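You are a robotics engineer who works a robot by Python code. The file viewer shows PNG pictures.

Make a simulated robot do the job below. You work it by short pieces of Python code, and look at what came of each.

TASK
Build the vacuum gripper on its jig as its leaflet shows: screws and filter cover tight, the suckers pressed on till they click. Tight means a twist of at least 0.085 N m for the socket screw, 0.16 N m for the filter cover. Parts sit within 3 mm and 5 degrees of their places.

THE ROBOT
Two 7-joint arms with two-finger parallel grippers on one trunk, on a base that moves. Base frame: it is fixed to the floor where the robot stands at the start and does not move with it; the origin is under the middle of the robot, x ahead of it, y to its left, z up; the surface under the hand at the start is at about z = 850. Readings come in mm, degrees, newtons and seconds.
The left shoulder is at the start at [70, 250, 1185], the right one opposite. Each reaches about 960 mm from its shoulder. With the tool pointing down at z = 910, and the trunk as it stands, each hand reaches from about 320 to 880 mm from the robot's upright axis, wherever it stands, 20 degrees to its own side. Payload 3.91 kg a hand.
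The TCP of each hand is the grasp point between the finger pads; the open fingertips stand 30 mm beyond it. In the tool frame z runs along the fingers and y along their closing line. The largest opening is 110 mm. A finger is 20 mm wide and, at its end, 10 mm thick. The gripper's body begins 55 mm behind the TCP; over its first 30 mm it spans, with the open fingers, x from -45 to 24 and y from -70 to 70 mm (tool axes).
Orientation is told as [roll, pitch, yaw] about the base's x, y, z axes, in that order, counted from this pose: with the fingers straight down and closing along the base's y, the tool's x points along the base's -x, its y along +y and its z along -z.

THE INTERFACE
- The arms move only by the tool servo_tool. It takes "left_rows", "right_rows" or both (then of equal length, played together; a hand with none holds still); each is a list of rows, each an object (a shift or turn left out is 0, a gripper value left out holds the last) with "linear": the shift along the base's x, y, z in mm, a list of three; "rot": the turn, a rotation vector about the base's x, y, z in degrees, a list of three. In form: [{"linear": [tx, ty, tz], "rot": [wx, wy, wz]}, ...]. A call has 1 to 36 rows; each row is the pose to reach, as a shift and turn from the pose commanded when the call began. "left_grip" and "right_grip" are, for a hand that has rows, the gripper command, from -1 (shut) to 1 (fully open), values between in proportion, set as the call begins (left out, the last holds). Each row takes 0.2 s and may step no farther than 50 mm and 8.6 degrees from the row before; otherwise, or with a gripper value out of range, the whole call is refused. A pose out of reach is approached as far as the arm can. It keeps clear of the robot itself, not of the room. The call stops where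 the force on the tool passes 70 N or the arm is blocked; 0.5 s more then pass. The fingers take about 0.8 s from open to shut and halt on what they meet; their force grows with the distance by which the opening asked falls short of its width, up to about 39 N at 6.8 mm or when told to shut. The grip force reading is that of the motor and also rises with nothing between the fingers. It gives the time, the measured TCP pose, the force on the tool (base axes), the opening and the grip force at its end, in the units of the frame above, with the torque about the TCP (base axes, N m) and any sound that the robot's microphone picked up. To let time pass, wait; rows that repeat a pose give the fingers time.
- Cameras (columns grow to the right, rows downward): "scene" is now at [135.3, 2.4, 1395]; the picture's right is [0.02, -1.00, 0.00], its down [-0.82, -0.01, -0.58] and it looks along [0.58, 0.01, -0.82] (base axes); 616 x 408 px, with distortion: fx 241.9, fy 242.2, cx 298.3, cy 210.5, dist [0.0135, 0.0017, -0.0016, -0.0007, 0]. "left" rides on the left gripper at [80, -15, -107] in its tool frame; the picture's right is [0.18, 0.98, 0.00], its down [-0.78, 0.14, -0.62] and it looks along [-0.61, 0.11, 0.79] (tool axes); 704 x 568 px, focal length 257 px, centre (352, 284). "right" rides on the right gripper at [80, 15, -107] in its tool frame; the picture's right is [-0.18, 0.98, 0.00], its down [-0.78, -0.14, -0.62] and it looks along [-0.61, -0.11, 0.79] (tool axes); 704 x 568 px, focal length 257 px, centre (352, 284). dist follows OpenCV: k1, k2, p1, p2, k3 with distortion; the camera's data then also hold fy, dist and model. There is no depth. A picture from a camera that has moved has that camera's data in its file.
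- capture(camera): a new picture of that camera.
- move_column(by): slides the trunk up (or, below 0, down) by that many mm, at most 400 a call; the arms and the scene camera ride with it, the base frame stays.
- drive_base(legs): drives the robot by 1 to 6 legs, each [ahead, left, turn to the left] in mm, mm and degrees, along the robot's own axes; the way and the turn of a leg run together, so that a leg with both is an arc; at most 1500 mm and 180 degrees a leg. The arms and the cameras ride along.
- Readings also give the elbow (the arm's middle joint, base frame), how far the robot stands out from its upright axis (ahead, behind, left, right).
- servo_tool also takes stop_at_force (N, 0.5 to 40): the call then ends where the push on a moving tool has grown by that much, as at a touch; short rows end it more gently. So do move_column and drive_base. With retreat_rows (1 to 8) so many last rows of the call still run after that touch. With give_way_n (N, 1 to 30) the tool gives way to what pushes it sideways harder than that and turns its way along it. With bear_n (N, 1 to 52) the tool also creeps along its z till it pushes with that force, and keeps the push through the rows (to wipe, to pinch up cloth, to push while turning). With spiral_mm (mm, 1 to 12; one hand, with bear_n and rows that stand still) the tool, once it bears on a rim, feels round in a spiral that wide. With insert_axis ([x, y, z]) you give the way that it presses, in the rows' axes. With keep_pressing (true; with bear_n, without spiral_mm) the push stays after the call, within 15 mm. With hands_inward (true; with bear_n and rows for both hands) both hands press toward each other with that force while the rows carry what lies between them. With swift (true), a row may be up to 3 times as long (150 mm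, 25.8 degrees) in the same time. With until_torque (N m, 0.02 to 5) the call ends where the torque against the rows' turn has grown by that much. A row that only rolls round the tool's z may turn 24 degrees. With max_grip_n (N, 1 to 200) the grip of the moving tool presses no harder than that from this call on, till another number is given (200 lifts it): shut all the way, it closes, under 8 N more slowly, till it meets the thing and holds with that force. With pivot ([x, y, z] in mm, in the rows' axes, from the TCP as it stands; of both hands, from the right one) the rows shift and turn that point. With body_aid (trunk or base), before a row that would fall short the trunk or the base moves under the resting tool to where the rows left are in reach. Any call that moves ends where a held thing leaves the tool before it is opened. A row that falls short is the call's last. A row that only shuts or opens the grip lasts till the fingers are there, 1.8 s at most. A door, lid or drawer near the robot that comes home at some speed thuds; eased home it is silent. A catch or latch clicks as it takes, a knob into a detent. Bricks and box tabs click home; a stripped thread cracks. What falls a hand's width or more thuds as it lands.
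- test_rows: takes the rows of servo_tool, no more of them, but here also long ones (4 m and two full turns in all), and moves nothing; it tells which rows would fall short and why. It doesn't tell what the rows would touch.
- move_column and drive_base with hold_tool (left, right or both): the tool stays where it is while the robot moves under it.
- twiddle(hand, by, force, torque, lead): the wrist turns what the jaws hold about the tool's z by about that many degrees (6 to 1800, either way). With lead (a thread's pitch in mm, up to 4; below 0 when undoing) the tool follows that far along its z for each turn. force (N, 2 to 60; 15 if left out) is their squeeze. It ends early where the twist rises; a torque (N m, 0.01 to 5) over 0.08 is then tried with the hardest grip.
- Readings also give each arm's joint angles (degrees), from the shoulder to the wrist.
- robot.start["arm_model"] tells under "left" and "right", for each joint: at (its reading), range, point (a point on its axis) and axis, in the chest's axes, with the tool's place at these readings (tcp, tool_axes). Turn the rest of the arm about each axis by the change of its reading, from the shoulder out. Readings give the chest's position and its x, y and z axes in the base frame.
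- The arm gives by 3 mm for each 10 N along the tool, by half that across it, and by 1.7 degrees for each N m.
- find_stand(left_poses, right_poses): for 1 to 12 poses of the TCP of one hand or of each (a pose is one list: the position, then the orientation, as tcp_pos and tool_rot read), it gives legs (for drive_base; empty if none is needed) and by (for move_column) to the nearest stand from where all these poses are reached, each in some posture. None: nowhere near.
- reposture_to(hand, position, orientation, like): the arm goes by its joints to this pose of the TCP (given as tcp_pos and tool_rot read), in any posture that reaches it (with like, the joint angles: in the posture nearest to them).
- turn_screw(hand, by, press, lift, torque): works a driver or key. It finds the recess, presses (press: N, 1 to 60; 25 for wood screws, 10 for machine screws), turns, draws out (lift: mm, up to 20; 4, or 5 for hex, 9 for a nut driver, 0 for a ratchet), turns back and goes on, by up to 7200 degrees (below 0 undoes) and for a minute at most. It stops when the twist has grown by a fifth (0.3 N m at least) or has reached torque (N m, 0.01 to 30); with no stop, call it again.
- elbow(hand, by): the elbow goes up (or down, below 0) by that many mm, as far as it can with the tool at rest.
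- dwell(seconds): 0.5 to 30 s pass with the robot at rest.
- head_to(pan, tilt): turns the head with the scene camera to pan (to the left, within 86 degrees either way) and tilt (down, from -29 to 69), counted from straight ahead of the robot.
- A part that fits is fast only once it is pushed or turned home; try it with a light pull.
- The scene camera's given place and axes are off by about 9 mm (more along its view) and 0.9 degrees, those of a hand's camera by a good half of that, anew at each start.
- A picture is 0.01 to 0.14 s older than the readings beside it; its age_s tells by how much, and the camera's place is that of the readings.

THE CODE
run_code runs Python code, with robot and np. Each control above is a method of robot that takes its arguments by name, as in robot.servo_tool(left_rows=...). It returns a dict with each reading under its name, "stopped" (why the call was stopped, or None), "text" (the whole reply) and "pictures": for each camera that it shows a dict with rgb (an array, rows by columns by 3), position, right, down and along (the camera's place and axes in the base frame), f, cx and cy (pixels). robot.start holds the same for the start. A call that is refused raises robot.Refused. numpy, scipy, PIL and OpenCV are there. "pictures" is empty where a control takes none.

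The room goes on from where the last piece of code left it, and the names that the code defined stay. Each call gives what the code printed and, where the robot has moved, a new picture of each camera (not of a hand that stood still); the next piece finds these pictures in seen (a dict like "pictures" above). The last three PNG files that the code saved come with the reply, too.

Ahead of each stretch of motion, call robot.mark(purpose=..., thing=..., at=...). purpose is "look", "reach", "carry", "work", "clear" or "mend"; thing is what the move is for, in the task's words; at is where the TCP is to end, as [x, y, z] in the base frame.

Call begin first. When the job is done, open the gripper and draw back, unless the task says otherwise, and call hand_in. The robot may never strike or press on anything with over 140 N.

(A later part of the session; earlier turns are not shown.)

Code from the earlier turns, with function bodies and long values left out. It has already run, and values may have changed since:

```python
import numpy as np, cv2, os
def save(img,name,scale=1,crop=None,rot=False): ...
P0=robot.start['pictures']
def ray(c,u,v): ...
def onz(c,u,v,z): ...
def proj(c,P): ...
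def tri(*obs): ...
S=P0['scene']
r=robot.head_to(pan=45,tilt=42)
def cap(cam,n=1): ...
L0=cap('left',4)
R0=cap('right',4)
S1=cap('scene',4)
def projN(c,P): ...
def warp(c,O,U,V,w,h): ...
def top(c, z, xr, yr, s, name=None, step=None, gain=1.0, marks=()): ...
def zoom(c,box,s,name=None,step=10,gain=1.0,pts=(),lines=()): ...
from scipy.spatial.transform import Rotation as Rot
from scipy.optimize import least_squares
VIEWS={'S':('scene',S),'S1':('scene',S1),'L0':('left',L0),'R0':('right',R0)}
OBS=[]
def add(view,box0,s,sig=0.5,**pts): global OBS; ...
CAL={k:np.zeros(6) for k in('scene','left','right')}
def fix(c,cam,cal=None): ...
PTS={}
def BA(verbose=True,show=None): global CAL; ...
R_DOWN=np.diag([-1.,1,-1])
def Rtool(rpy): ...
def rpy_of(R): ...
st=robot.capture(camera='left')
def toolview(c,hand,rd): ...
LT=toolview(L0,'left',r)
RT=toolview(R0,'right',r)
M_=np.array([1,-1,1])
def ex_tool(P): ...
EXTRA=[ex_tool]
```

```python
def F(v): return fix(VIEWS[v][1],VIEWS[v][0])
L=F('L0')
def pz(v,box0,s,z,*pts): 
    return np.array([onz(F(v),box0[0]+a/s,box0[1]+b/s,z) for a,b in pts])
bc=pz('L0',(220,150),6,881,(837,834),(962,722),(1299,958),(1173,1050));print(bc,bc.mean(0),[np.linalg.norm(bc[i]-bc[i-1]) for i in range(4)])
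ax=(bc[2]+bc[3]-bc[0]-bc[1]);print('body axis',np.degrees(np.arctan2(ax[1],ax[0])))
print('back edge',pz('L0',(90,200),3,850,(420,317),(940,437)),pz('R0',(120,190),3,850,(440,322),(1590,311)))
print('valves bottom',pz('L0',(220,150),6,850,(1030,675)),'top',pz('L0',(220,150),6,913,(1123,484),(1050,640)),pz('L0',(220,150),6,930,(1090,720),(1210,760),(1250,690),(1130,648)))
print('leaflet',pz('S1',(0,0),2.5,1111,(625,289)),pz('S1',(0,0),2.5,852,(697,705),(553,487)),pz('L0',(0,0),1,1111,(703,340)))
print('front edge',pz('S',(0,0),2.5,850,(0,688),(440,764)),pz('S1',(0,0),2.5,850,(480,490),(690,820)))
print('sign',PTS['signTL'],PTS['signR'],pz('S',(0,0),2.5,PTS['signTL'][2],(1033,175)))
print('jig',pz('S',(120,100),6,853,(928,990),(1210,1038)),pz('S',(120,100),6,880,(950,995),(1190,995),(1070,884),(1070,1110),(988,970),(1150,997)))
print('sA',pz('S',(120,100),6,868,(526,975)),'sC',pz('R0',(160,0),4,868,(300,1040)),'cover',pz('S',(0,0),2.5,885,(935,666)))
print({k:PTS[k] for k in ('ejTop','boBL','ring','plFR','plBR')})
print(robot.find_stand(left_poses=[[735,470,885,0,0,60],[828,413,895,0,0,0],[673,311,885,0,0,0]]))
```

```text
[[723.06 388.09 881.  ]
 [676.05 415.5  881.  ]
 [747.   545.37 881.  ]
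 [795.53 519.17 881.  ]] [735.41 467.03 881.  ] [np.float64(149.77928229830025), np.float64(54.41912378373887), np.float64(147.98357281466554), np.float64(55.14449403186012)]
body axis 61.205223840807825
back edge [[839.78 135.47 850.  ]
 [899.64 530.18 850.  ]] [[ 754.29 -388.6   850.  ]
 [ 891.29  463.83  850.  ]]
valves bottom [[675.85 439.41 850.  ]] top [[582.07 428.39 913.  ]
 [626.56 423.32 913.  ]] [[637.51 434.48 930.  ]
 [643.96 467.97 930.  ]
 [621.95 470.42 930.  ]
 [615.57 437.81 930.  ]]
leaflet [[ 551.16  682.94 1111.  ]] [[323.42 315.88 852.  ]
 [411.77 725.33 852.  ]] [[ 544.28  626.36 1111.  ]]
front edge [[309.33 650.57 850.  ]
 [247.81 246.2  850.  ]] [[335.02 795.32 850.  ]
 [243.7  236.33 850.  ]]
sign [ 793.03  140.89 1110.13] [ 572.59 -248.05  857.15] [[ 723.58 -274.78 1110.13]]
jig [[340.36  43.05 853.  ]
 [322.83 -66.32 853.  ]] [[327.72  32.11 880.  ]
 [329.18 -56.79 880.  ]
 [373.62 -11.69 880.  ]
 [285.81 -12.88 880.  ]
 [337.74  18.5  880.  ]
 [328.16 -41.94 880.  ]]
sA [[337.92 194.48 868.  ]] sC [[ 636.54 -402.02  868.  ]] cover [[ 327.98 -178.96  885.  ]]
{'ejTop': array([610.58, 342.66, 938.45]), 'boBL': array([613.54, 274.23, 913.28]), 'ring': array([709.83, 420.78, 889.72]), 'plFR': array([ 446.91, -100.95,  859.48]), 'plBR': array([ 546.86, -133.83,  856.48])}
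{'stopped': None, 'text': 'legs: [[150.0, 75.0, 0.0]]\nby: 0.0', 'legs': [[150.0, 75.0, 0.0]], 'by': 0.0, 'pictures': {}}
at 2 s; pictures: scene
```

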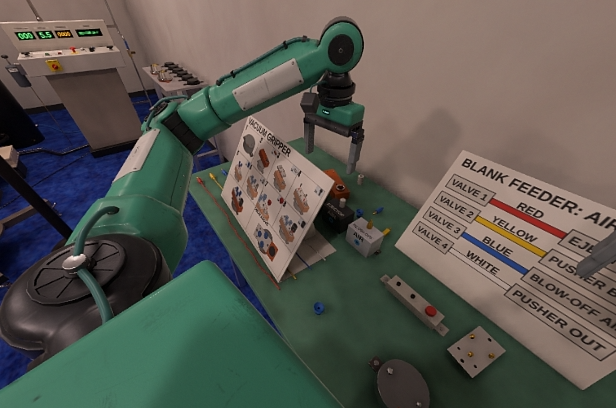

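```python
AM=robot.start['arm_model']
def FK(hand,q,chest=(5.7,.6,1184.2),head=0.):
    m=AM[hand];pts=np.array(m['point'],float);axs=np.array(m['axis'],float)
    R=np.eye(3);t=np.zeros(3);out=[]
    for i in range(7):
        out.append(R@pts[i]+t)
        Ri=Rot.from_rotvec(axs[i]/np.linalg.norm(axs[i])*np.radians(q[i]-m['at'][i])).as_matrix()
        t=R@(pts[i]-Ri@pts[i])+t;R=R@Ri
    out.append(R@np.array(m['tcp'])+t)
    C=Rot.from_euler('z',head,degrees=True).as_matrix()
    return np.array(out)@C.T+chest, C@R@np.array(m['tool_axes']).T
print(FK('left',AM['left']['at']))
def IK(hand,p,rpy,chest,head,q0,up=0.):
    Rt=Rtool(rpy);lo,hi=np.array(AM[hand]['range']).T
    def f(q):
        P,R=FK(hand,q,chest,head)
        return np.r_[P[7]-p,5*np.degrees(Rot.from_matrix(R@Rt.T).as_rotvec()),.01*(q-q0),up*(P[3][2]-2000)*.005]
    r=least_squares(f,np.clip(q0,lo+.1,hi-.1),bounds=(lo,hi),xtol=1e-4,ftol=1e-4)
    return r.x,np.linalg.norm(r.fun[:6])
def segd(a,b,c,d):
    t=np.linspace(0,1,40)[:,None];A=a+(b-a)*t;B=c+(d-c)*t
    return np.linalg.norm(A[:,None]-B[None],axis=2).min()
LEAF=[np.array([467,284,1111.]),np.array([552,690,1111.]),np.array([323,316,850.])]
SIGN=[np.array([793,141,1110.]),np.array([724,-275,1110.]),np.array([573,-248,850.])]
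def clear(P): return round(min(segd(P[i],P[j],E[0 if k==1 or E is LEAF else 1],E[k]) for i,j in((1,3),(3,5)) for E in(LEAF,SIGN) for k in(1,2)))
tg={'left':dict(body=([742,480,888],61),filt=([828,413,895],0),sB=([673,311,885],0),sA=([338,194,885],0),jig=([329,-5,920],81),port=([321,-64,950],30)),
    'right':dict(plate=([505,-90,882],-18),plj=([333,10,942],-99),scr=([520,94,900],0),scrj=([339,52,950],0),sC=([636,-402,885],0),cover=([328,-179,900],0),port=([321,-64,960],0))}
for bx,by,hd,dz in [(30,200,-9,120),(30,200,-25,120),(20,150,-25,150),(40,280,-30,150)]:
    ch=np.array([bx+5.7,by,1184.2+dz]);print('stand',bx,by,hd,dz)
    for h in tg:
        for n,(p,yaw) in tg[h].items():
            q0=np.array(AM[h]['at'],float); q0[6]+= (yaw-hd)*(1 if h=='left' else -1)
            q,e=IK(h,np.array(p,float),[0,0,yaw],ch,hd,q0,up=.5);P,_=FK(h,q,ch,hd)
            print('  ',h,n,'err %.1f'%e,q.round(0),'elbow',P[3].round(0),'clr',clear(P))
```

```text
(array([[  71.3,  174.2, 1184.9],
       [  71.3,  249.8, 1185. ],
       [ 131.1,  353.7, 1180.6],
       [ 286.3,  587.6, 1179.5],
       [ 367.4,  516.8, 1232.8],
       [ 508.1,  338.4, 1340.8],
       [ 508.4,  338.4, 1285.8],
       [ 509.2,  338.4, 1150.8]]), array([[-1.  ,  0.  ,  0.01],
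       [ 0.  ,  1.  , -0.  ],
       [-0.01, -0.  , -1.  ]]))
stand 30 200 -9 120
   left body err 0.0 [  87.   43. -124.   72.  100.  -56.   97.] elbow [ 480.  645. 1282.] clr 105
   left filt err 0.0 [  81.   27. -114.   47.  104.  -64.   27.] elbow [ 519.  546. 1240.] clr 116
   left sB err 0.0 [  92.   29. -131.   85.   97.  -51.   62.] elbow [ 521.  556. 1308.] clr 126
   left sA err 0.0 [  92.    6. -136.  126.   61.  -53.  137.] elbow [ 539.  403. 1306.] clr 75
   left jig err 3.1 [  30.   -7.  -71.  102.   29. -115.  172.] elbow [328. 338. 965.] clr 57
   left port err 0.0 [  97.  -23. -120.   94.   95.  -57.  152.] elbow [ 469.  211. 1340.] clr 230
   right plate err 0.0 [ 100.   29. -144.  105.  -93.   40.  -99.] elbow [ 380. -295. 1354.] clr 242
   right plj err 0.0 [ 105.   21. -143.  136. -117.   48.   28.] elbow [ 403. -249. 1387.] clr 305
   right scr err 0.0 [ 101.    5. -139.   99.  -84.   41. -102.] elbow [ 448. -142. 1367.] clr 198
   right scrj err 0.0 [ 106.   13. -140.  134. -113.   46.  -67.] elbow [ 424. -196. 1402.] clr 266
   right sC err 26.6 [  76.   48. -103.   60.  -90.   64. -172.] elbow [ 286. -381. 1232.] clr 132
   right cover err 0.0 [ 101.   62. -147.  130. -120.   52. -114.] elbow [ 198. -434. 1326.] clr 341
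   right port err 0.0 [ 109.   39. -147.  140. -118.   51.  -85.] elbow [ 326. -346. 1391.] clr 379
stand 30 200 -25 120
   left body err 0.0 [  81.   70. -114.   86.   90.  -58.  102.] elbow [ 493.  670. 1275.] clr 104
   left filt err 0.0 [  84.   55. -117.   67.  100.  -59.   35.] elbow [ 555.  581. 1270.] clr 149
   left sB err 0.0 [  93.   54. -132.   99.   86.  -51.   71.] elbow [ 559.  576. 1307.] clr 139
   left sA err 0.0 [  88.   22. -138.  134.   50.  -59.  150.] elbow [ 598.  365. 1275.] clr 55
   left jig err 24.5 [  21.    3.  -58.  112.   22. -115.  172.] elbow [341. 338. 935.] clr 32
   left port err 0.0 [ 105.  -14. -129.  104.   97.  -46.  164.] elbow [ 494.  141. 1395.] clr 267
   right plate err 0.0 [  97.   10. -138.   91.  -81.   43. -112.] elbow [ 324. -271. 1340.] clr 242
   right plj err 0.0 [ 107.    5. -138.  125. -104.   43.   13.] elbow [ 330. -238. 1407.] clr 305
   right scr err 0.0 [  98.  -12. -135.   86.  -74.   45. -118.] elbow [ 380. -132. 1348.] clr 198
   right scrj err 0.0 [ 108.   -1. -135.  123. -100.   42.  -83.] elbow [ 347. -196. 1416.] clr 266
   right sC err 54.9 [  78.   24. -107.   48.  -90.   64. -172.] elbow [ 260. -339. 1224.] clr 129
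   right cover err 0.0 [ 103.   34. -147.  120. -108.   42. -117.] elbow [ 202. -388. 1368.] clr 341
   right port err 0.0 [ 109.   19. -141.  129. -105.   44.  -97.] elbow [ 272. -315. 1418.] clr 379
stand 20 150 -25 150
   left body err 0.0 [  74.   71. -109.   78.   92.  -55.   93.] elbow [ 475.  626. 1289.] clr 107
   left filt err 0.0 [  76.   56. -111.   60.  100.  -59.   27.] elbow [ 536.  541. 1273.] clr 147
   left sB err 0.0 [  86.   59. -126.   95.   83.  -51.   64.] elbow [ 529.  560. 1308.] clr 129
   left sA err 0.0 [  77.   36. -135.  134.   42.  -64.  139.] elbow [ 575.  419. 1250.] clr 48
   left jig err 7.0 [  18.   10.  -58.  116.   23. -115.  172.] elbow [331. 339. 960.] clr 52
   left port err 0.0 [ 101.   -8. -131.  110.   86.  -46.  171.] elbow [ 515.  121. 1396.] clr 282
   right plate err 0.0 [  93.    3. -137.   87.  -82.   43. -108.] elbow [ 338. -284. 1340.] clr 242
   right plj err 0.0 [ 102.   -3. -137.  119. -104.   43.   17.] elbow [ 350. -237. 1408.] clr 305
   right scr err 0.0 [  93.  -18. -135.   77.  -74.   47. -117.] elbow [ 378. -141. 1339.] clr 198
   right scrj err 0.0 [ 104.  -10. -135.  117.  -99.   42.  -80.] elbow [ 361. -192. 1418.] clr 266
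   right sC err 42.2 [  75.   19. -106.   45.  -90.   63. -172.] elbow [ 269. -362. 1232.] clr 135
   right cover err 0.0 [  98.   26. -144.  118. -112.   42. -107.] elbow [ 240. -407. 1368.] clr 341
   right port err 0.0 [ 104.   10. -139.  125. -107.   44.  -89.] elbow [ 307. -318. 1419.] clr 379
stand 40 280 -30 150
   left body err 0.0 [  78.   69. -115.   89.   85.  -54.  113.] elbow [ 544.  705. 1295.] clr 129
   left filt err 0.0 [  82.   55. -118.   70.   98.  -56.   45.] elbow [ 595.  615. 1291.] clr 178
   left sB err 0.0 [  89.   49. -131.   98.   83.  -49.   81.] elbow [ 609.  582. 1319.] clr 161
   left sA err 0.0 [  85.   13. -136.  125.   54.  -56.  155.] elbow [ 604.  336. 1290.] clr 64
   left jig err 1.7 [  21.   -6.  -55.   99.   15. -115.  172.] elbow [330. 338. 969.] clr 57
   left port err 0.0 [  99.  -17. -129.   91.  101.  -49.  160.] elbow [ 488.  163. 1381.] clr 264
   right plate err 0.0 [  92.   12. -137.   83.  -81.   45. -126.] elbow [ 282. -229. 1334.] clr 242
   right plj err 0.0 [ 102.   14. -141.  122. -107.   44.   -1.] elbow [ 270. -234. 1403.] clr 305
   right scr err 0.0 [  94.   -7. -136.   84.  -78.   45. -125.] elbow [ 352. -111. 1349.] clr 198
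   right scrj err 0.0 [ 103.    7. -139.  122. -105.   43.  -95.] elbow [ 298. -196. 1412.] clr 266
   right sC err 103.0 [  78.   19. -113.   43.  -90.   56. -172.] elbow [ 243. -257. 1247.] clr 131
   right cover err 0.0 [  99.   37. -145.  110. -102.   41. -136.] elbow [ 143. -333. 1372.] clr 341
   right port err 0.0 [ 106.   26. -143.  123. -105.   44. -113.] elbow [ 204. -289. 1421.] clr 379
at 2 s; pictures: none, as the robot has not moved
```

```python
tg={'left':dict(body=([742,480,888],-119),filt=([828,413,895],-60),sB=([673,311,885],-9),sA=([338,194,885],-100),jig=([331,3,920],-99),port=([321,-64,950],-99),b1=([335,30,950],-99)),
    'right':dict(plate=([505,-90,882],-18),plj=([333,10,942],-99),scr=([520,94,900],-60),scrj=([339,52,950],-99),sC=([636,-402,885],-70),cover=([328,-179,900],-60),port=([321,-64,960],-99))}
for bx,by,hd,dz in [(24,150,-18,110),(16,100,-18,110),(24,150,-18,160)]:
    ch=np.array([bx+5.7,by,1184.2+dz]);print('stand',bx,by,hd,dz)
    for h in tg:
        for n,(p,yaw) in tg[h].items():
          for up in ((0,.5) if h=='left' and n in('body','filt','sB','sA') else (0,)):
            q0=np.array(AM[h]['at'],float); q0[6]+= (yaw-hd)*(1 if h=='left' else -1)
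            q,e=IK(h,np.array(p,float),[0,0,yaw],ch,hd,q0,up=up);P,_=FK(h,q,ch,hd)
            print('  ',h,n,up,'err %.1f'%e,q.round(0),'elbow',P[3].round(0),'clr',clear(P))
```

```text
stand 24 150 -18 110
   left body 0 err 0.0 [ 56.  64. -74.  78.  79. -73. -87.] elbow [ 433.  650. 1192.] clr 43
   left body 0.5 err 0.0 [  86.   62. -119.   78.   95.  -58.  -86.] elbow [ 467.  634. 1273.] clr 97
   left filt 0 err 0.0 [ 63.  48. -74.  58.  77. -77. -33.] elbow [ 499.  558. 1173.] clr 54
   left filt 0.5 err 0.0 [  83.   47. -116.   58.  103.  -62.  -33.] elbow [ 526.  544. 1254.] clr 129
   left sB 0 err 0.0 [ 56.  55. -76.  94.  70. -77.  48.] elbow [ 464.  604. 1163.] clr 28
   left sB 0.5 err 0.0 [  95.   49. -132.   94.   91.  -51.   53.] elbow [ 521.  558. 1305.] clr 125
   left sA 0 err 0.0 [ 40.  43. -86. 136.  43. -94.   8.] elbow [ 440.  550. 1064.] clr 67
   left sA 0.5 err 0.0 [  89.   26. -138.  136.   50.  -60.   40.] elbow [ 567.  407. 1273.] clr 57
   left jig 0 err 0.0 [  52.   13.  -87.  117.   54. -101.   19.] elbow [ 485.  335. 1052.] clr 20
   left port 0 err 0.0 [  57.    3.  -87.  109.   59. -101.   21.] elbow [ 488.  261. 1077.] clr 15
   left b1 0 err 0.0 [  53.   16.  -85.  123.   57. -103.   20.] elbow [ 497.  355. 1065.] clr 11
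   right plate 0 err 0.0 [  65.   28.  -91.   97. -114.   81. -108.] elbow [ 274. -372. 1140.] clr 240
   right plj 0 err 0.0 [  61.   26.  -93.  128. -120.   94.    3.] elbow [ 276. -356. 1118.] clr 305
   right scr 0 err 0.0 [  67.    5.  -94.   88. -113.   84.  -53.] elbow [ 360. -237. 1137.] clr 198
   right scrj 0 err 0.0 [  62.   18.  -93.  125. -118.   95.    7.] elbow [ 307. -316. 1117.] clr 266
   right sC 0 err 0.0 [  70.   30.  -85.   47. -100.   75. -110.] elbow [ 280. -384. 1175.] clr 145
   right cover 0 err 0.0 [  59.   55.  -92.  127. -121.   80.  -63.] elbow [ 117. -474. 1166.] clr 341
   right port 0 err 0.0 [  62.   38.  -90.  133. -117.   92.   -5.] elbow [ 217. -420. 1143.] clr 379
stand 16 100 -18 110
   left body 0 err 0.0 [ 56.  66. -74.  73.  81. -71. -94.] elbow [ 416.  610. 1198.] clr 44
   left body 0.5 err 0.0 [  83.   65. -114.   73.   96.  -59.  -94.] elbow [ 444.  598. 1264.] clr 88
   left filt 0 err 0.0 [ 62.  50. -73.  53.  78. -76. -40.] elbow [ 485.  520. 1175.] clr 55
   left filt 0.5 err 0.0 [  81.   49. -112.   53.  103.  -63.  -40.] elbow [ 509.  510. 1246.] clr 119
   left sB 0 err 0.0 [ 56.  60. -76.  93.  72. -75.  43.] elbow [ 439.  580. 1177.] clr 33
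   left sB 0.5 err 0.0 [  94.   55. -130.   93.   90.  -53.   47.] elbow [ 491.  544. 1298.] clr 112
   left sA 0 err 0.0 [ 39.  53. -86. 139.  43. -89.   4.] elbow [ 412.  556. 1095.] clr 80
   left sA 0.5 err 0.0 [  86.   39. -138.  139.   46.  -62.   31.] elbow [ 538.  446. 1259.] clr 63
   left jig 0 err 0.0 [  50.   20.  -86.  123.   53. -101.   17.] elbow [ 478.  338. 1052.] clr 15
   left port 0 err 0.0 [  55.    9.  -86.  116.   58. -103.   21.] elbow [ 487.  260. 1069.] clr 21
   left b1 0 err 0.0 [  52.   24.  -84.  129.   56. -103.   18.] elbow [ 487.  360. 1067.] clr 4
   right plate 0 err 0.0 [  65.   22.  -92.   95. -114.   82. -105.] elbow [ 294. -388. 1135.] clr 238
   right plj 0 err 0.0 [  62.   17.  -94.  123. -119.   94.    7.] elbow [ 303. -359. 1114.] clr 305
   right scr 0 err 0.0 [  67.   -2.  -95.   82. -112.   84.  -52.] elbow [ 367. -240. 1139.] clr 198
   right scrj 0 err 0.0 [  63.   10.  -94.  120. -117.   95.   10.] elbow [ 328. -318. 1116.] clr 266
   right sC 0 err 0.0 [  70.   28.  -85.   52. -101.   75. -103.] elbow [ 279. -425. 1172.] clr 145
   right cover 0 err 0.0 [  59.   47.  -93.  127. -122.   83.  -56.] elbow [ 153. -501. 1146.] clr 341
   right port 0 err 0.0 [  63.   30.  -91.  131. -117.   94.    1.] elbow [ 254. -428. 1131.] clr 379
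stand 24 150 -18 160
   left body 0 err 0.0 [ 52.  61. -75.  73.  78. -68. -89.] elbow [ 438.  636. 1220.] clr 61
   left body 0.5 err 0.0 [  78.   60. -115.   73.   95.  -54.  -88.] elbow [ 474.  620. 1293.] clr 110
   left filt 0 err 0.0 [ 60.  45. -75.  52.  77. -72. -36.] elbow [ 500.  540. 1201.] clr 79
   left filt 0.5 err 0.0 [  76.   44. -111.   52.  102.  -60.  -35.] elbow [ 527.  529. 1268.] clr 140
   left sB 0 err 0.0 [ 53.  53. -78.  90.  68. -72.  47.] elbow [ 463.  592. 1194.] clr 48
   left sB 0.5 err 0.0 [  87.   47. -129.   90.   88.  -49.   53.] elbow [ 525.  549. 1318.] clr 131
   left sA 0 err 0.0 [ 37.  43. -89. 130.  38. -88.   6.] elbow [ 426.  553. 1101.] clr 77
   left sA 0.5 err 0.0 [  80.   27. -136.  130.   45.  -61.   37.] elbow [ 558.  421. 1268.] clr 58
   left jig 0 err 0.0 [ 47.  13. -89. 112.  48. -97.  15.] elbow [ 469.  346. 1080.] clr 7
   left port 0 err 0.0 [ 52.   3. -89. 105.  53. -98.  18.] elbow [ 472.  272. 1101.] clr 11
   left b1 0 err 0.0 [  49.   17.  -87.  119.   51. -100.   17.] elbow [ 479.  368. 1091.] clr 15
   right plate 0 err 0.0 [  61.   26.  -93.   93. -117.   76. -110.] elbow [ 271. -361. 1169.] clr 241
   right plj 0 err 0.0 [  57.   26.  -96.  123. -126.   90.    0.] elbow [ 261. -353. 1145.] clr 305
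   right scr 0 err 0.0 [  63.    4.  -96.   84. -116.   80.  -55.] elbow [ 350. -228. 1161.] clr 198
   right scrj 0 err 0.0 [  58.   19.  -97.  121. -124.   91.    4.] elbow [ 292. -315. 1143.] clr 266
   right sC 0 err 0.0 [  67.   26.  -85.   40.  -99.   71. -113.] elbow [ 290. -362. 1201.] clr 145
   right cover 0 err 0.0 [  55.   53.  -94.  122. -126.   75.  -63.] elbow [ 119. -466. 1196.] clr 341
   right port 0 err 0.0 [  58.   38.  -94.  129. -124.   88.   -7.] elbow [ 206. -415. 1172.] clr 379
at 2 s; pictures: none, as the robot has not moved
```

```python
for bx,by,hd,dz in [(16,100,-12,240),(16,100,-12,280),(24,140,-9,260),(10,60,-18,270),(40,110,-12,290)]:
    ch=np.array([bx+5.7,by,1184.2+dz]);print('stand',bx,by,hd,dz)
    for h in tg:
        for n,(p,yaw) in tg[h].items():
            if h=='right' and n not in('sC','scr','plj'): continue
            q0=np.array(AM[h]['at'],float); q0[6]+= (yaw-hd)*(1 if h=='left' else -1)
            q,e=IK(h,np.array(p,float),[0,0,yaw],ch,hd,q0,up=0);P,_=FK(h,q,ch,hd)
            q2,e2=IK(h,np.array(p,float),[0,0,yaw],ch,hd,q0,up=.5);P2,_=FK(h,q2,ch,hd)
            print('  ',h,n,'err %.1f'%e,q.round(0),'elbow',P[3].round(0),'clr',clear(P),clear(P2))
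```

```text
stand 16 100 -12 240
   left body err 0.0 [  51.   46.  -75.   51.   78.  -63. -103.] elbow [ 421.  552. 1249.] clr 76 110
   left filt err 2.5 [ 61.  20. -66.   6.  73. -65. -63.] elbow [ 495.  373. 1249.] clr 126 127
   left sB err 0.0 [ 50.  43. -80.  74.  66. -66.  36.] elbow [ 424.  535. 1234.] clr 63 123
   left sA err 0.0 [ 32.  44. -89. 119.  33. -78.  -6.] elbow [ 350.  552. 1168.] clr 105 87
   left jig err 0.0 [ 41.  16. -92. 106.  40. -89.   5.] elbow [ 406.  365. 1130.] clr 74 202
   left port err 0.0 [ 45.   6. -92. 101.  45. -92.   8.] elbow [ 417.  294. 1141.] clr 59 275
   left b1 err 0.0 [ 42.  20. -91. 113.  42. -92.   6.] elbow [ 415.  392. 1143.] clr 80 202
   right plj err 0.0 [  52.   23. -101.  114. -133.   83.    5.] elbow [ 292. -354. 1188.] clr 305 305
   right scr err 0.0 [  57.    2.  -99.   73. -120.   73.  -53.] elbow [ 364. -221. 1207.] clr 198 198
   right sC err 0.0 [  60.   28.  -85.   40. -100.   63. -109.] elbow [ 306. -390. 1243.] clr 145 145
stand 16 100 -12 280
   left body err 0.0 [  49.   41.  -74.   42.   79.  -60. -107.] elbow [ 426.  525. 1266.] clr 88 113
   left filt err 18.5 [ 58.  19. -67.   6.  75. -60. -63.] elbow [ 486.  372. 1272.] clr 139 139
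   left sB err 0.0 [ 48.  40. -81.  68.  66. -62.  34.] elbow [ 424.  517. 1256.] clr 74 124
   left sA err 0.0 [ 29.  42. -89. 113.  31. -74.  -8.] elbow [ 339.  545. 1194.] clr 110 94
   left jig err 0.0 [ 38.  15. -93. 101.  38. -85.   3.] elbow [ 393.  365. 1158.] clr 94 196
   left port err 0.0 [ 42.   6. -93.  97.  42. -88.   6.] elbow [ 403.  296. 1167.] clr 86 267
   left b1 err 0.0 [ 39.  20. -92. 108.  39. -88.   3.] elbow [ 400.  393. 1169.] clr 99 196
   right plj err 0.0 [  49.   22. -102.  109. -136.   80.    3.] elbow [ 281. -348. 1212.] clr 305 305
   right scr err 0.0 [  55.   -0. -100.   67. -120.   69.  -56.] elbow [ 356. -207. 1232.] clr 198 198
   right sC err 0.0 [  57.   22.  -85.   28.  -98.   60. -115.] elbow [ 320. -353. 1263.] clr 145 145
stand 24 140 -9 260
   left body err 0.0 [  52.   39.  -76.   49.   75.  -63. -100.] elbow [ 426.  568. 1251.] clr 78 112
   left filt err 10.5 [ 61.  13. -66.   6.  71. -63. -60.] elbow [ 488.  396. 1260.] clr 130 130
   left sB err 0.0 [ 51.  34. -82.  69.  64. -66.  38.] elbow [ 431.  542. 1234.] clr 64 124
   left sA err 0.0 [ 32.  35. -91. 113.  33. -80.  -7.] elbow [ 347.  555. 1158.] clr 104 85
   left jig err 0.0 [ 41.   7. -94.  97.  40. -87.   3.] elbow [ 395.  367. 1142.] clr 87 201
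   left port err 0.0 [ 44.  -2. -94.  91.  44. -89.   6.] elbow [ 401.  297. 1158.] clr 82 270
   left b1 err 0.0 [ 42.  11. -93. 105.  42. -91.   4.] elbow [ 405.  394. 1151.] clr 89 203
   right plj err 0.0 [  49.   31. -101.  117. -137.   80.    3.] elbow [ 284. -349. 1211.] clr 305 305
   right scr err 0.0 [  55.   10.  -98.   79. -122.   71.  -53.] elbow [ 369. -219. 1218.] clr 198 198
   right sC err 0.0 [  57.   32.  -84.   36.  -97.   61. -115.] elbow [ 317. -357. 1257.] clr 145 145
stand 10 60 -18 270
   left body err 0.0 [  45.   52.  -72.   45.   84.  -58. -111.] elbow [ 429.  507. 1274.] clr 94 117
   left filt err 7.7 [ 56.  28. -59.   6.  73. -62. -68.] elbow [ 500.  347. 1264.] clr 142 142
   left sB err 0.0 [ 45.  52. -79.  73.  70. -59.  33.] elbow [ 429.  506. 1273.] clr 84 126
   left sA err 0.0 [ 27.  53. -89. 118.  30. -69.  -4.] elbow [ 361.  532. 1225.] clr 109 97
   left jig err 0.0 [ 37.  26. -91. 110.  37. -85.   6.] elbow [ 414.  360. 1161.] clr 80 189
   left port err 0.0 [ 41.  17. -91. 107.  41. -89.  10.] elbow [ 428.  290. 1162.] clr 65 273
   left b1 err 0.0 [ 38.  31. -90. 117.  38. -87.   6.] elbow [ 420.  389. 1176.] clr 90 190
   right plj err 0.0 [  50.   11. -103.  104. -133.   82.    1.] elbow [ 270. -349. 1199.] clr 305 305
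   right scr err 0.0 [  55.  -13. -102.   56. -118.   69.  -60.] elbow [ 331. -193. 1229.] clr 198 198
   right sC err 0.0 [  60.    8.  -87.   17.  -98.   61. -118.] elbow [ 319. -339. 1256.] clr 145 145
stand 40 110 -12 290
   left body err 0.0 [  47.   44.  -75.   49.   77.  -59. -102.] elbow [ 436.  552. 1274.] clr 94 123
   left filt err 3.9 [ 57.  18. -68.   6.  76. -60. -63.] elbow [ 506.  378. 1273.] clr 148 148
   left sB err 0.0 [ 47.  41. -82.  71.  64. -61.  38.] elbow [ 442.  532. 1262.] clr 82 133
   left sA err 0.0 [ 28.  40. -91. 113.  28. -74.  -5.] elbow [ 357.  545. 1192.] clr 106 87
   left jig err 0.0 [ 36.  13. -94. 100.  36. -85.   5.] elbow [ 405.  363. 1158.] clr 85 195
   left port err 0.0 [ 40.   4. -95.  95.  40. -88.   8.] elbow [ 415.  293. 1169.] clr 78 271
   left b1 err 0.0 [ 38.  18. -93. 107.  37. -88.   5.] elbow [ 414.  391. 1168.] clr 90 193
   right plj err 0.0 [  46.   24. -103.  111. -139.   79.    4.] elbow [ 288. -348. 1215.] clr 305 305
   right scr err 0.0 [  53.    3. -101.   71. -123.   69.  -53.] elbow [ 370. -213. 1233.] clr 198 198
   right sC err 0.0 [  56.   26.  -85.   35.  -99.   59. -112.] elbow [ 322. -369. 1269.] clr 145 145
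at 2 s; pictures: none, as the robot has not moved
```

```python
ST={}
def upd(r):
    ST.update({k:v for k,v in r.items() if k!='pictures'}); return r
KNOWN=set(robot.start.keys())
def rep(r,hands=('left','right'),full=False):
    upd(r)
    print('t',r.get('clock'),'stopped:',r['stopped'],{k:v for k,v in r.items() if k not in KNOWN})
    for h in ([hands] if isinstance(hands,str) else hands):
        print(' ',h,r[h+'_tcp_pos'],r[h+'_tool_rot'],'F',r[h+'_ft_force'],'T',r[h+'_ft_torque'],'w',r[h+'_grip_width'],r[h+'_grasp_force'])
        if full: print('    q',r[h+'_joint angles'],'elbow',r[h+'_elbow'],'clr',armclr(h))
    if full: print('  base',r['robot x, y, heading'],'chest',r['chest position'])
    return r
def armpts(h):
    C=np.array(ST['chest axes']).T; sh=np.array(ST['chest position'])+C@np.array(AM[h]['point'][1])
    wr=np.array(ST[h+'_tcp_pos'])-190*Rtool(ST[h+'_tool_rot'])[:,2]
    return {1:sh,3:np.array(ST[h+'_elbow']),5:wr}
def armclr(h): return clear(armpts(h))
robot.mark(purpose="reach",thing="gripper body (orange block)",at=[612,292,1365])
rep(robot.move_column(by=220),full=True)
r=rep(robot.drive_base(legs=[[0,130,-18]]),full=True)
r=rep(robot.head_to(pan=24,tilt=55),full=True)
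print(r['text'])
```

```text
t 4.7 stopped: None {}
  left [512.9, 338.5, 1366.0] [-0.1, 0.3, 0.1] F [-0.1, -0.5, 0.6] T [-0.03, -0.06, 0.0] w 109.9 0.0
    q [85.8, 60.1, -60.0, 110.6, 97.7, -115.2, 51.6] elbow [286.2, 591.2, 1400.4] clr 370
  right [483.4, -135.7, 1403.7] [-0.1, 0.2, 0.0] F [0.2, -0.4, -0.2] T [-0.01, 0.0, -0.02] w 110.0 0.0
    q [95.5, 35.4, -65.7, 112.0, -74.6, 113.4, -99.2] elbow [402.9, -466.7, 1444.7] clr 490
  base [0.1, 0.8, -0.1] chest [5.4, -0.3, 1403.6]
t 6.7 stopped: None {}
  left [611.5, 297.6, 1367.0] [-0.1, 0.1, -17.6] F [-0.1, -0.2, -0.5] T [0.0, 0.0, 0.01] w 109.9 0.0
    q [85.8, 60.1, -60.0, 110.6, 97.7, -115.3, 51.6] elbow [469.1, 603.9, 1398.5] clr 294
  right [437.8, -147.5, 1404.6] [-0.2, 0.1, -17.7] F [0.2, 0.0, -1.2] T [0.01, -0.01, 0.01] w 110.0 0.2
    q [95.6, 35.3, -65.7, 112.0, -74.6, 113.5, -99.2] elbow [263.3, -439.5, 1446.3] clr 554
  base [17.5, 128.5, -17.7] chest [24.4, 127.3, 1403.5]
t 8.0 stopped: None {}
  left [611.3, 297.1, 1367.1] [-0.1, 0.1, -17.6] F [0.3, -0.2, 0.9] T [-0.03, 0.04, 0.02] w 109.9 0.2
    q [85.8, 60.1, -60.0, 110.6, 97.7, -115.3, 51.6] elbow [469.1, 603.9, 1398.5] clr 294
  right [437.4, -147.8, 1404.7] [-0.1, 0.1, -17.7] F [-0.7, -0.4, -0.5] T [0.0, 0.04, 0.0] w 110.0 0.1
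    q [95.6, 35.3, -65.7, 112.0, -74.6, 113.5, -99.1] elbow [265.8, -437.8, 1443.9] clr 553
  base [17.4, 128.4, -17.7] chest [24.2, 126.8, 1403.5]
clock: 8.0
left_tcp_pos: [611.3, 297.1, 1367.1]
left_tool_rot: [-0.1, 0.1, -17.6]
left_ft_force: [0.3, -0.2, 0.9]
left_ft_torque: [-0.03, 0.04, 0.02]
left_grip_width: 109.9
left_grasp_force: 0.2
left_joint angles: [85.8, 60.1, -60.0, 110.6, 97.7, -115.3, 51.6]
left_elbow: [469.1, 603.9, 1398.5]
right_tcp_pos: [437.4, -147.8, 1404.7]
right_tool_rot: [-0.1, 0.1, -17.7]
right_ft_force: [-0.7, -0.4, -0.5]
right_ft_torque: [0.0, 0.04, 0.0]
right_grip_width: 110.0
right_grasp_force: 0.1
right_joint angles: [95.6, 35.3, -65.7, 112.0, -74.6, 113.5, -99.1]
right_elbow: [265.8, -437.8, 1443.9]
trunk travel left (down, up): [-839.0, 101.0]
robot x, y, heading: [17.4, 128.4, -17.7]
stands out: [570.0, 290.0, 672.0, 545.0]
chest position: [24.2, 126.8, 1403.5]
chest axes: [[0.9528, -0.3035, -0.0037], [0.3035, 0.9528, -0.0008], [0.0038, -0.0004, 1.0]]
head pan, tilt: [24.0, 54.9]
at 8 s; pictures: scene, right, left
```

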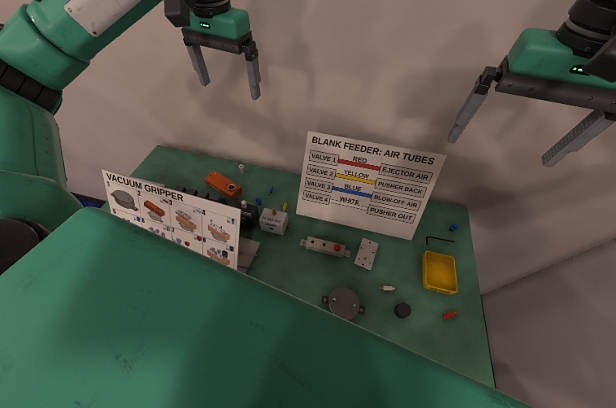

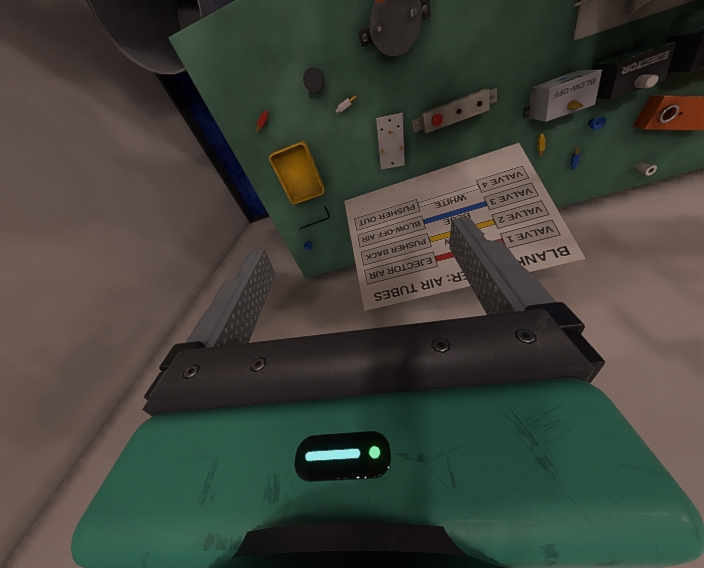

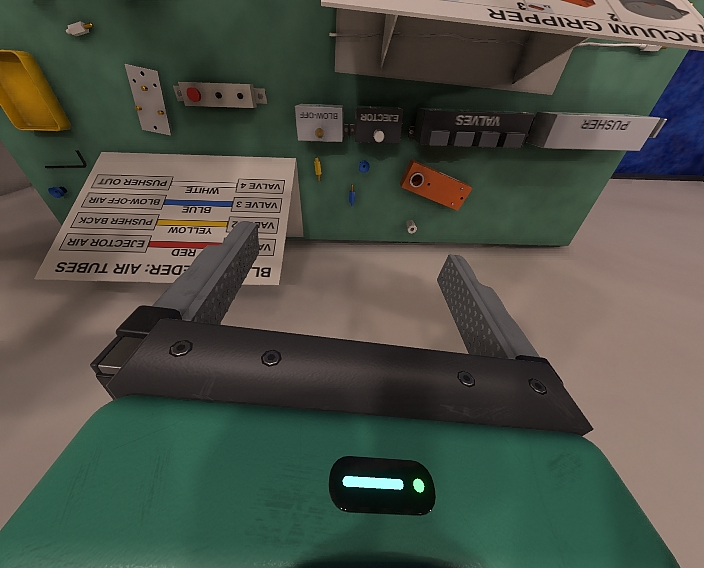

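```python
def snap(name,cam,n=3):
    c=cap(cam,n);VIEWS[name]=(cam,c);return c
snap('L1','left');snap('R1','right');snap('S2','scene')
CMD={}
def meas(h): return np.array(ST[h+'_tcp_pos'],float),Rtool(ST[h+'_tool_rot'])
def asR(o):
    if np.ndim(o)==0: return Rtool([0,0,o])
    return Rtool(o) if np.ndim(o)==1 else o
def mkrows(h,wps,step=40,astep=7.5,blend=40,ease=True,base=None):
    p0,R0_=base or CMD.get(h) or meas(h)
    Ps=[p0];Ws=[np.zeros(3)];Rl=R0_
    for w in wps:
        Rn=Rl if w[1] is None else asR(w[1])
        rv=np.degrees(Rot.from_matrix(Rn@R0_.T).as_rotvec())
        n=np.linalg.norm(rv)
        if n>90:
            alt=rv*(n-360)/n
            if np.linalg.norm(alt-Ws[-1])<np.linalg.norm(rv-Ws[-1]): rv=alt
        Ps.append(np.array(w[0],float));Ws.append(rv);Rl=Rn
    X=np.c_[np.array(Ps),np.array(Ws)]
    def cost(X): 
        d=np.diff(X,axis=0);return np.r_[0,np.cumsum(np.maximum(np.linalg.norm(d[:,:3],axis=1)/step,np.linalg.norm(d[:,3:],axis=1)/astep)+1e-9)]
    Y=[X[0]]
    for i in range(1,len(X)-1):
        a=X[i]+(X[i-1]-X[i])*min(.5,blend/max(1e-6,np.linalg.norm(X[i-1,:3]-X[i,:3])));b=X[i]+(X[i+1]-X[i])*min(.5,blend/max(1e-6,np.linalg.norm(X[i+1,:3]-X[i,:3])))
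        for t in np.linspace(0,1,9): Y.append((1-t)**2*a+2*t*(1-t)*X[i]+t*t*b)
    Y=np.array(Y+[X[-1]]);c=cost(Y)
    n=max(1,int(np.ceil(c[-1]-1e-6)))
    w=np.ones(n)
    if ease and c[-1]>.3:
        while True:
            k=np.arange(n);w=np.minimum(1,np.minimum(k+1,n-k)/2.6)
            if w.sum()>=c[-1]:break
            n+=1
    s=np.cumsum(w)/w.sum()*c[-1]
    Z=np.stack([np.interp(s,c,Y[:,j]) for j in range(6)],1)
    return [{'linear':z[:3].round(3).tolist(),'rot':z[3:].round(3).tolist()} for z in Z],(Ps[-1],Rl)
def gv(w): return float(np.clip(w/55-1,-1,1))
def go(h,wps,w=None,step=40,astep=7.5,blend=40,ease=True,full=False,hold=0,**kw):
    rows,end=mkrows(h,wps,step,astep,blend,ease)
    rows+= [rows[-1]]*hold
    a={h+'_rows':rows}
    if w is not None: a[h+'_grip']=gv(w)
    r=robot.servo_tool(**a,**kw)
    CMD[h]=None if (r['stopped'] or 'bear_n' in kw or 'give_way_n' in kw) else end
    return rep(r,h,full)
def go2(wl,wr,w=(None,None),step=40,astep=7.5,blend=40,full=True,delay=(0,0),**kw):
    rl,el=mkrows('left',wl,step,astep,blend);rr,er=mkrows('right',wr,step,astep,blend)
    z={'linear':[0,0,0],'rot':[0,0,0]};rl=[z]*delay[0]+rl;rr=[z]*delay[1]+rr
    n=max(len(rl),len(rr));rl+=[rl[-1]]*(n-len(rl));rr+=[rr[-1]]*(n-len(rr))
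    a=dict(left_rows=rl,right_rows=rr)
    if w[0] is not None:a['left_grip']=gv(w[0])
    if w[1] is not None:a['right_grip']=gv(w[1])
    r=robot.servo_tool(**a,**kw)
    CMD['left'],CMD['right']=(None,None) if r['stopped'] else (el,er)
    return rep(r,full=full)
def grip(h,w,n=1,**kw):
    return rep(robot.servo_tool(**{h+'_rows':[{'linear':[0,0,0]}]*n,h+'_grip':gv(w)},**kw),h)
def test(h,wps):
    rows,_=mkrows(h,wps);print(len(rows),robot.test_rows(**{h+'_rows':rows})['text'])
test('left',[([742,479,1080],-118.8),([742,479,890],None)])
robot.mark(purpose="reach",thing="gripper body (orange block)",at=[742,479,890])
r=go('left',[([742,479,1080],-118.8)],w=70,full=True)
```

```text
20 left hand would fall short: row 1, 2, 3, 4, 5, 6, 7, 8, 9, 10, 11, 12, 13, 14, 15, 16, 17, 18, 19, 20 (row 1: joint 3, 6 at its end (1 is at the shoulder); short by 1178.0 mm and 2.0 degrees; no clear posture reaches the last pose from here; with body_aid the robot looks for a place from which the rows are in reach)
Traceback (most recent call last):
  File "code14", line 64, in <module>
    r=go('left',[([742,479,1080],-118.8)],w=70,full=True)
  File "code14", line 45, in go
    r=robot.servo_tool(**a,**kw)
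Refused: row 1 steps farther than a row can; nothing moved
at 8 s; pictures: scene
```

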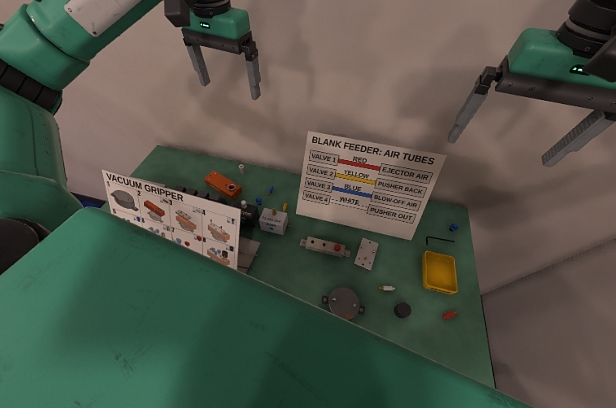

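```python
_mk=mkrows
def mkrows(h,wps,step=40,astep=7.5,blend=40,ease=True,base=None):
    b=base or CMD.get(h) or meas(h)
    rows,end=_mk(h,wps,step,astep,blend,ease,b)
    for q in rows: q['linear']=(np.array(q['linear'])-b[0]).round(3).tolist()
    return rows,end
print(mkrows('left',[([742,479,1080],-118.8)])[0])
test('left',[([742,479,1080],-118.8),([742,479,890],None)])
```

```text
[{'linear': [3.513, 4.89, -7.718], 'rot': [-0.002, -0.004, -2.72]}, {'linear': [10.54, 14.669, -23.153], 'rot': [-0.005, -0.012, -8.161]}, {'linear': [19.675, 27.383, -43.219], 'rot': [-0.01, -0.022, -15.234]}, {'linear': [28.81, 40.096, -63.285], 'rot': [-0.014, -0.033, -22.308]}, {'linear': [37.945, 52.81, -83.352], 'rot': [-0.018, -0.043, -29.381]}, {'linear': [47.08, 65.523, -103.418], 'rot': [-0.023, -0.054, -36.454]}, {'linear': [56.215, 78.237, -123.484], 'rot': [-0.027, -0.064, -43.527]}, {'linear': [65.35, 90.95, -143.55], 'rot': [-0.032, -0.074, -50.6]}, {'linear': [74.485, 103.663, -163.616], 'rot': [-0.036, -0.085, -57.673]}, {'linear': [83.62, 116.377, -183.682], 'rot': [-0.041, -0.095, -64.746]}, {'linear': [92.755, 129.09, -203.748], 'rot': [-0.045, -0.105, -71.819]}, {'linear': [101.89, 141.804, -223.815], 'rot': [-0.05, -0.116, -78.892]}, {'linear': [111.025, 154.517, -243.881], 'rot': [-0.054, -0.126, -85.966]}, {'linear': [120.16, 167.231, -263.947], 'rot': [-0.059, -0.137, -93.039]}, {'linear': [127.187, 177.01, -279.382], 'rot': [-0.062, -0.145, -98.48]}, {'linear': [130.7, 181.9, -287.1], 'rot': [-0.064, -0.149, -101.2]}]
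20 every row is in reach
at 8 s; pictures: scene
```

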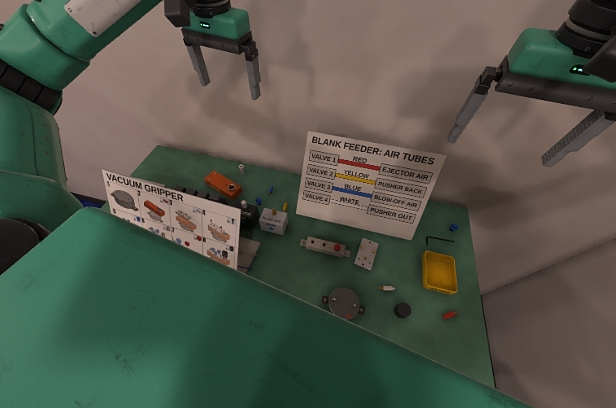

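```python
robot.mark(purpose="reach",thing="gripper body (orange block)",at=[742,479,890])
r=go('left',[([742,479,1030],-118.8)],w=70,full=True)
snap('L2','left');
```

```text
t 11.6 stopped: None {"left joints allow a turn about the tool's z of": [80.0, -260.0]}
  left [741.4, 480.9, 1029.1] [-0.2, -0.2, -118.9] F [-0.1, 0.1, 0.3] T [0.03, -0.01, 0.02] w 70.1 0.0
    q [61.8, 66.9, -77.8, 79.3, 81.9, -74.4, -88.9] elbow [422.5, 639.2, 1322.0] clr 169
  base [17.4, 128.4, -17.7] chest [24.3, 127.5, 1403.3]
at 12 s; pictures: scene, left
```

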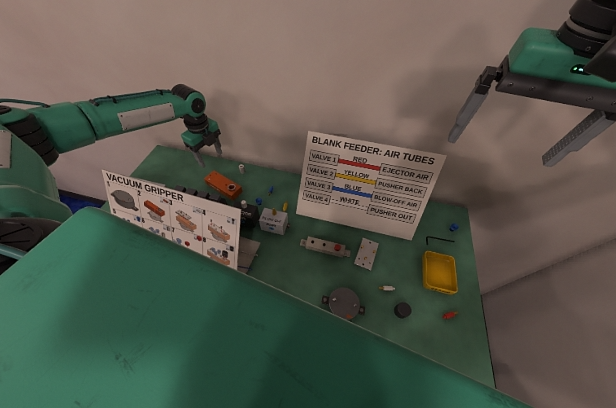

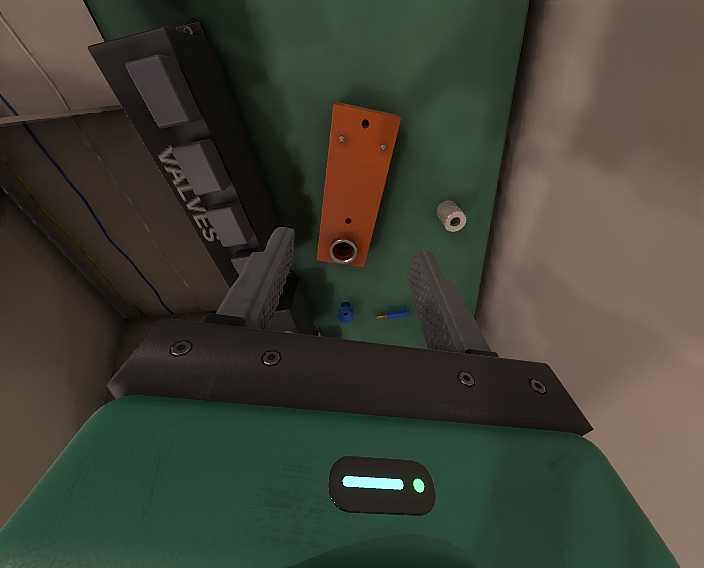

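```python
def zv(v,box,s,name,gain=1.3,step=20,pts=False):
    c=F(v);P=[proj(c,p) for n,p in PTS.items() if p[2]>500] if pts else ()
    return zoom(c,box,s,name,step,gain,P)
zv('L2',(290,90,490,330),5,'a.png')
zv('L1',(110,50,490,250),4,'b.png')
zv('R1',(290,0,704,190),4,'c.png')
```

```text
at 12 s; pictures: a.png, b.png, c.png
```

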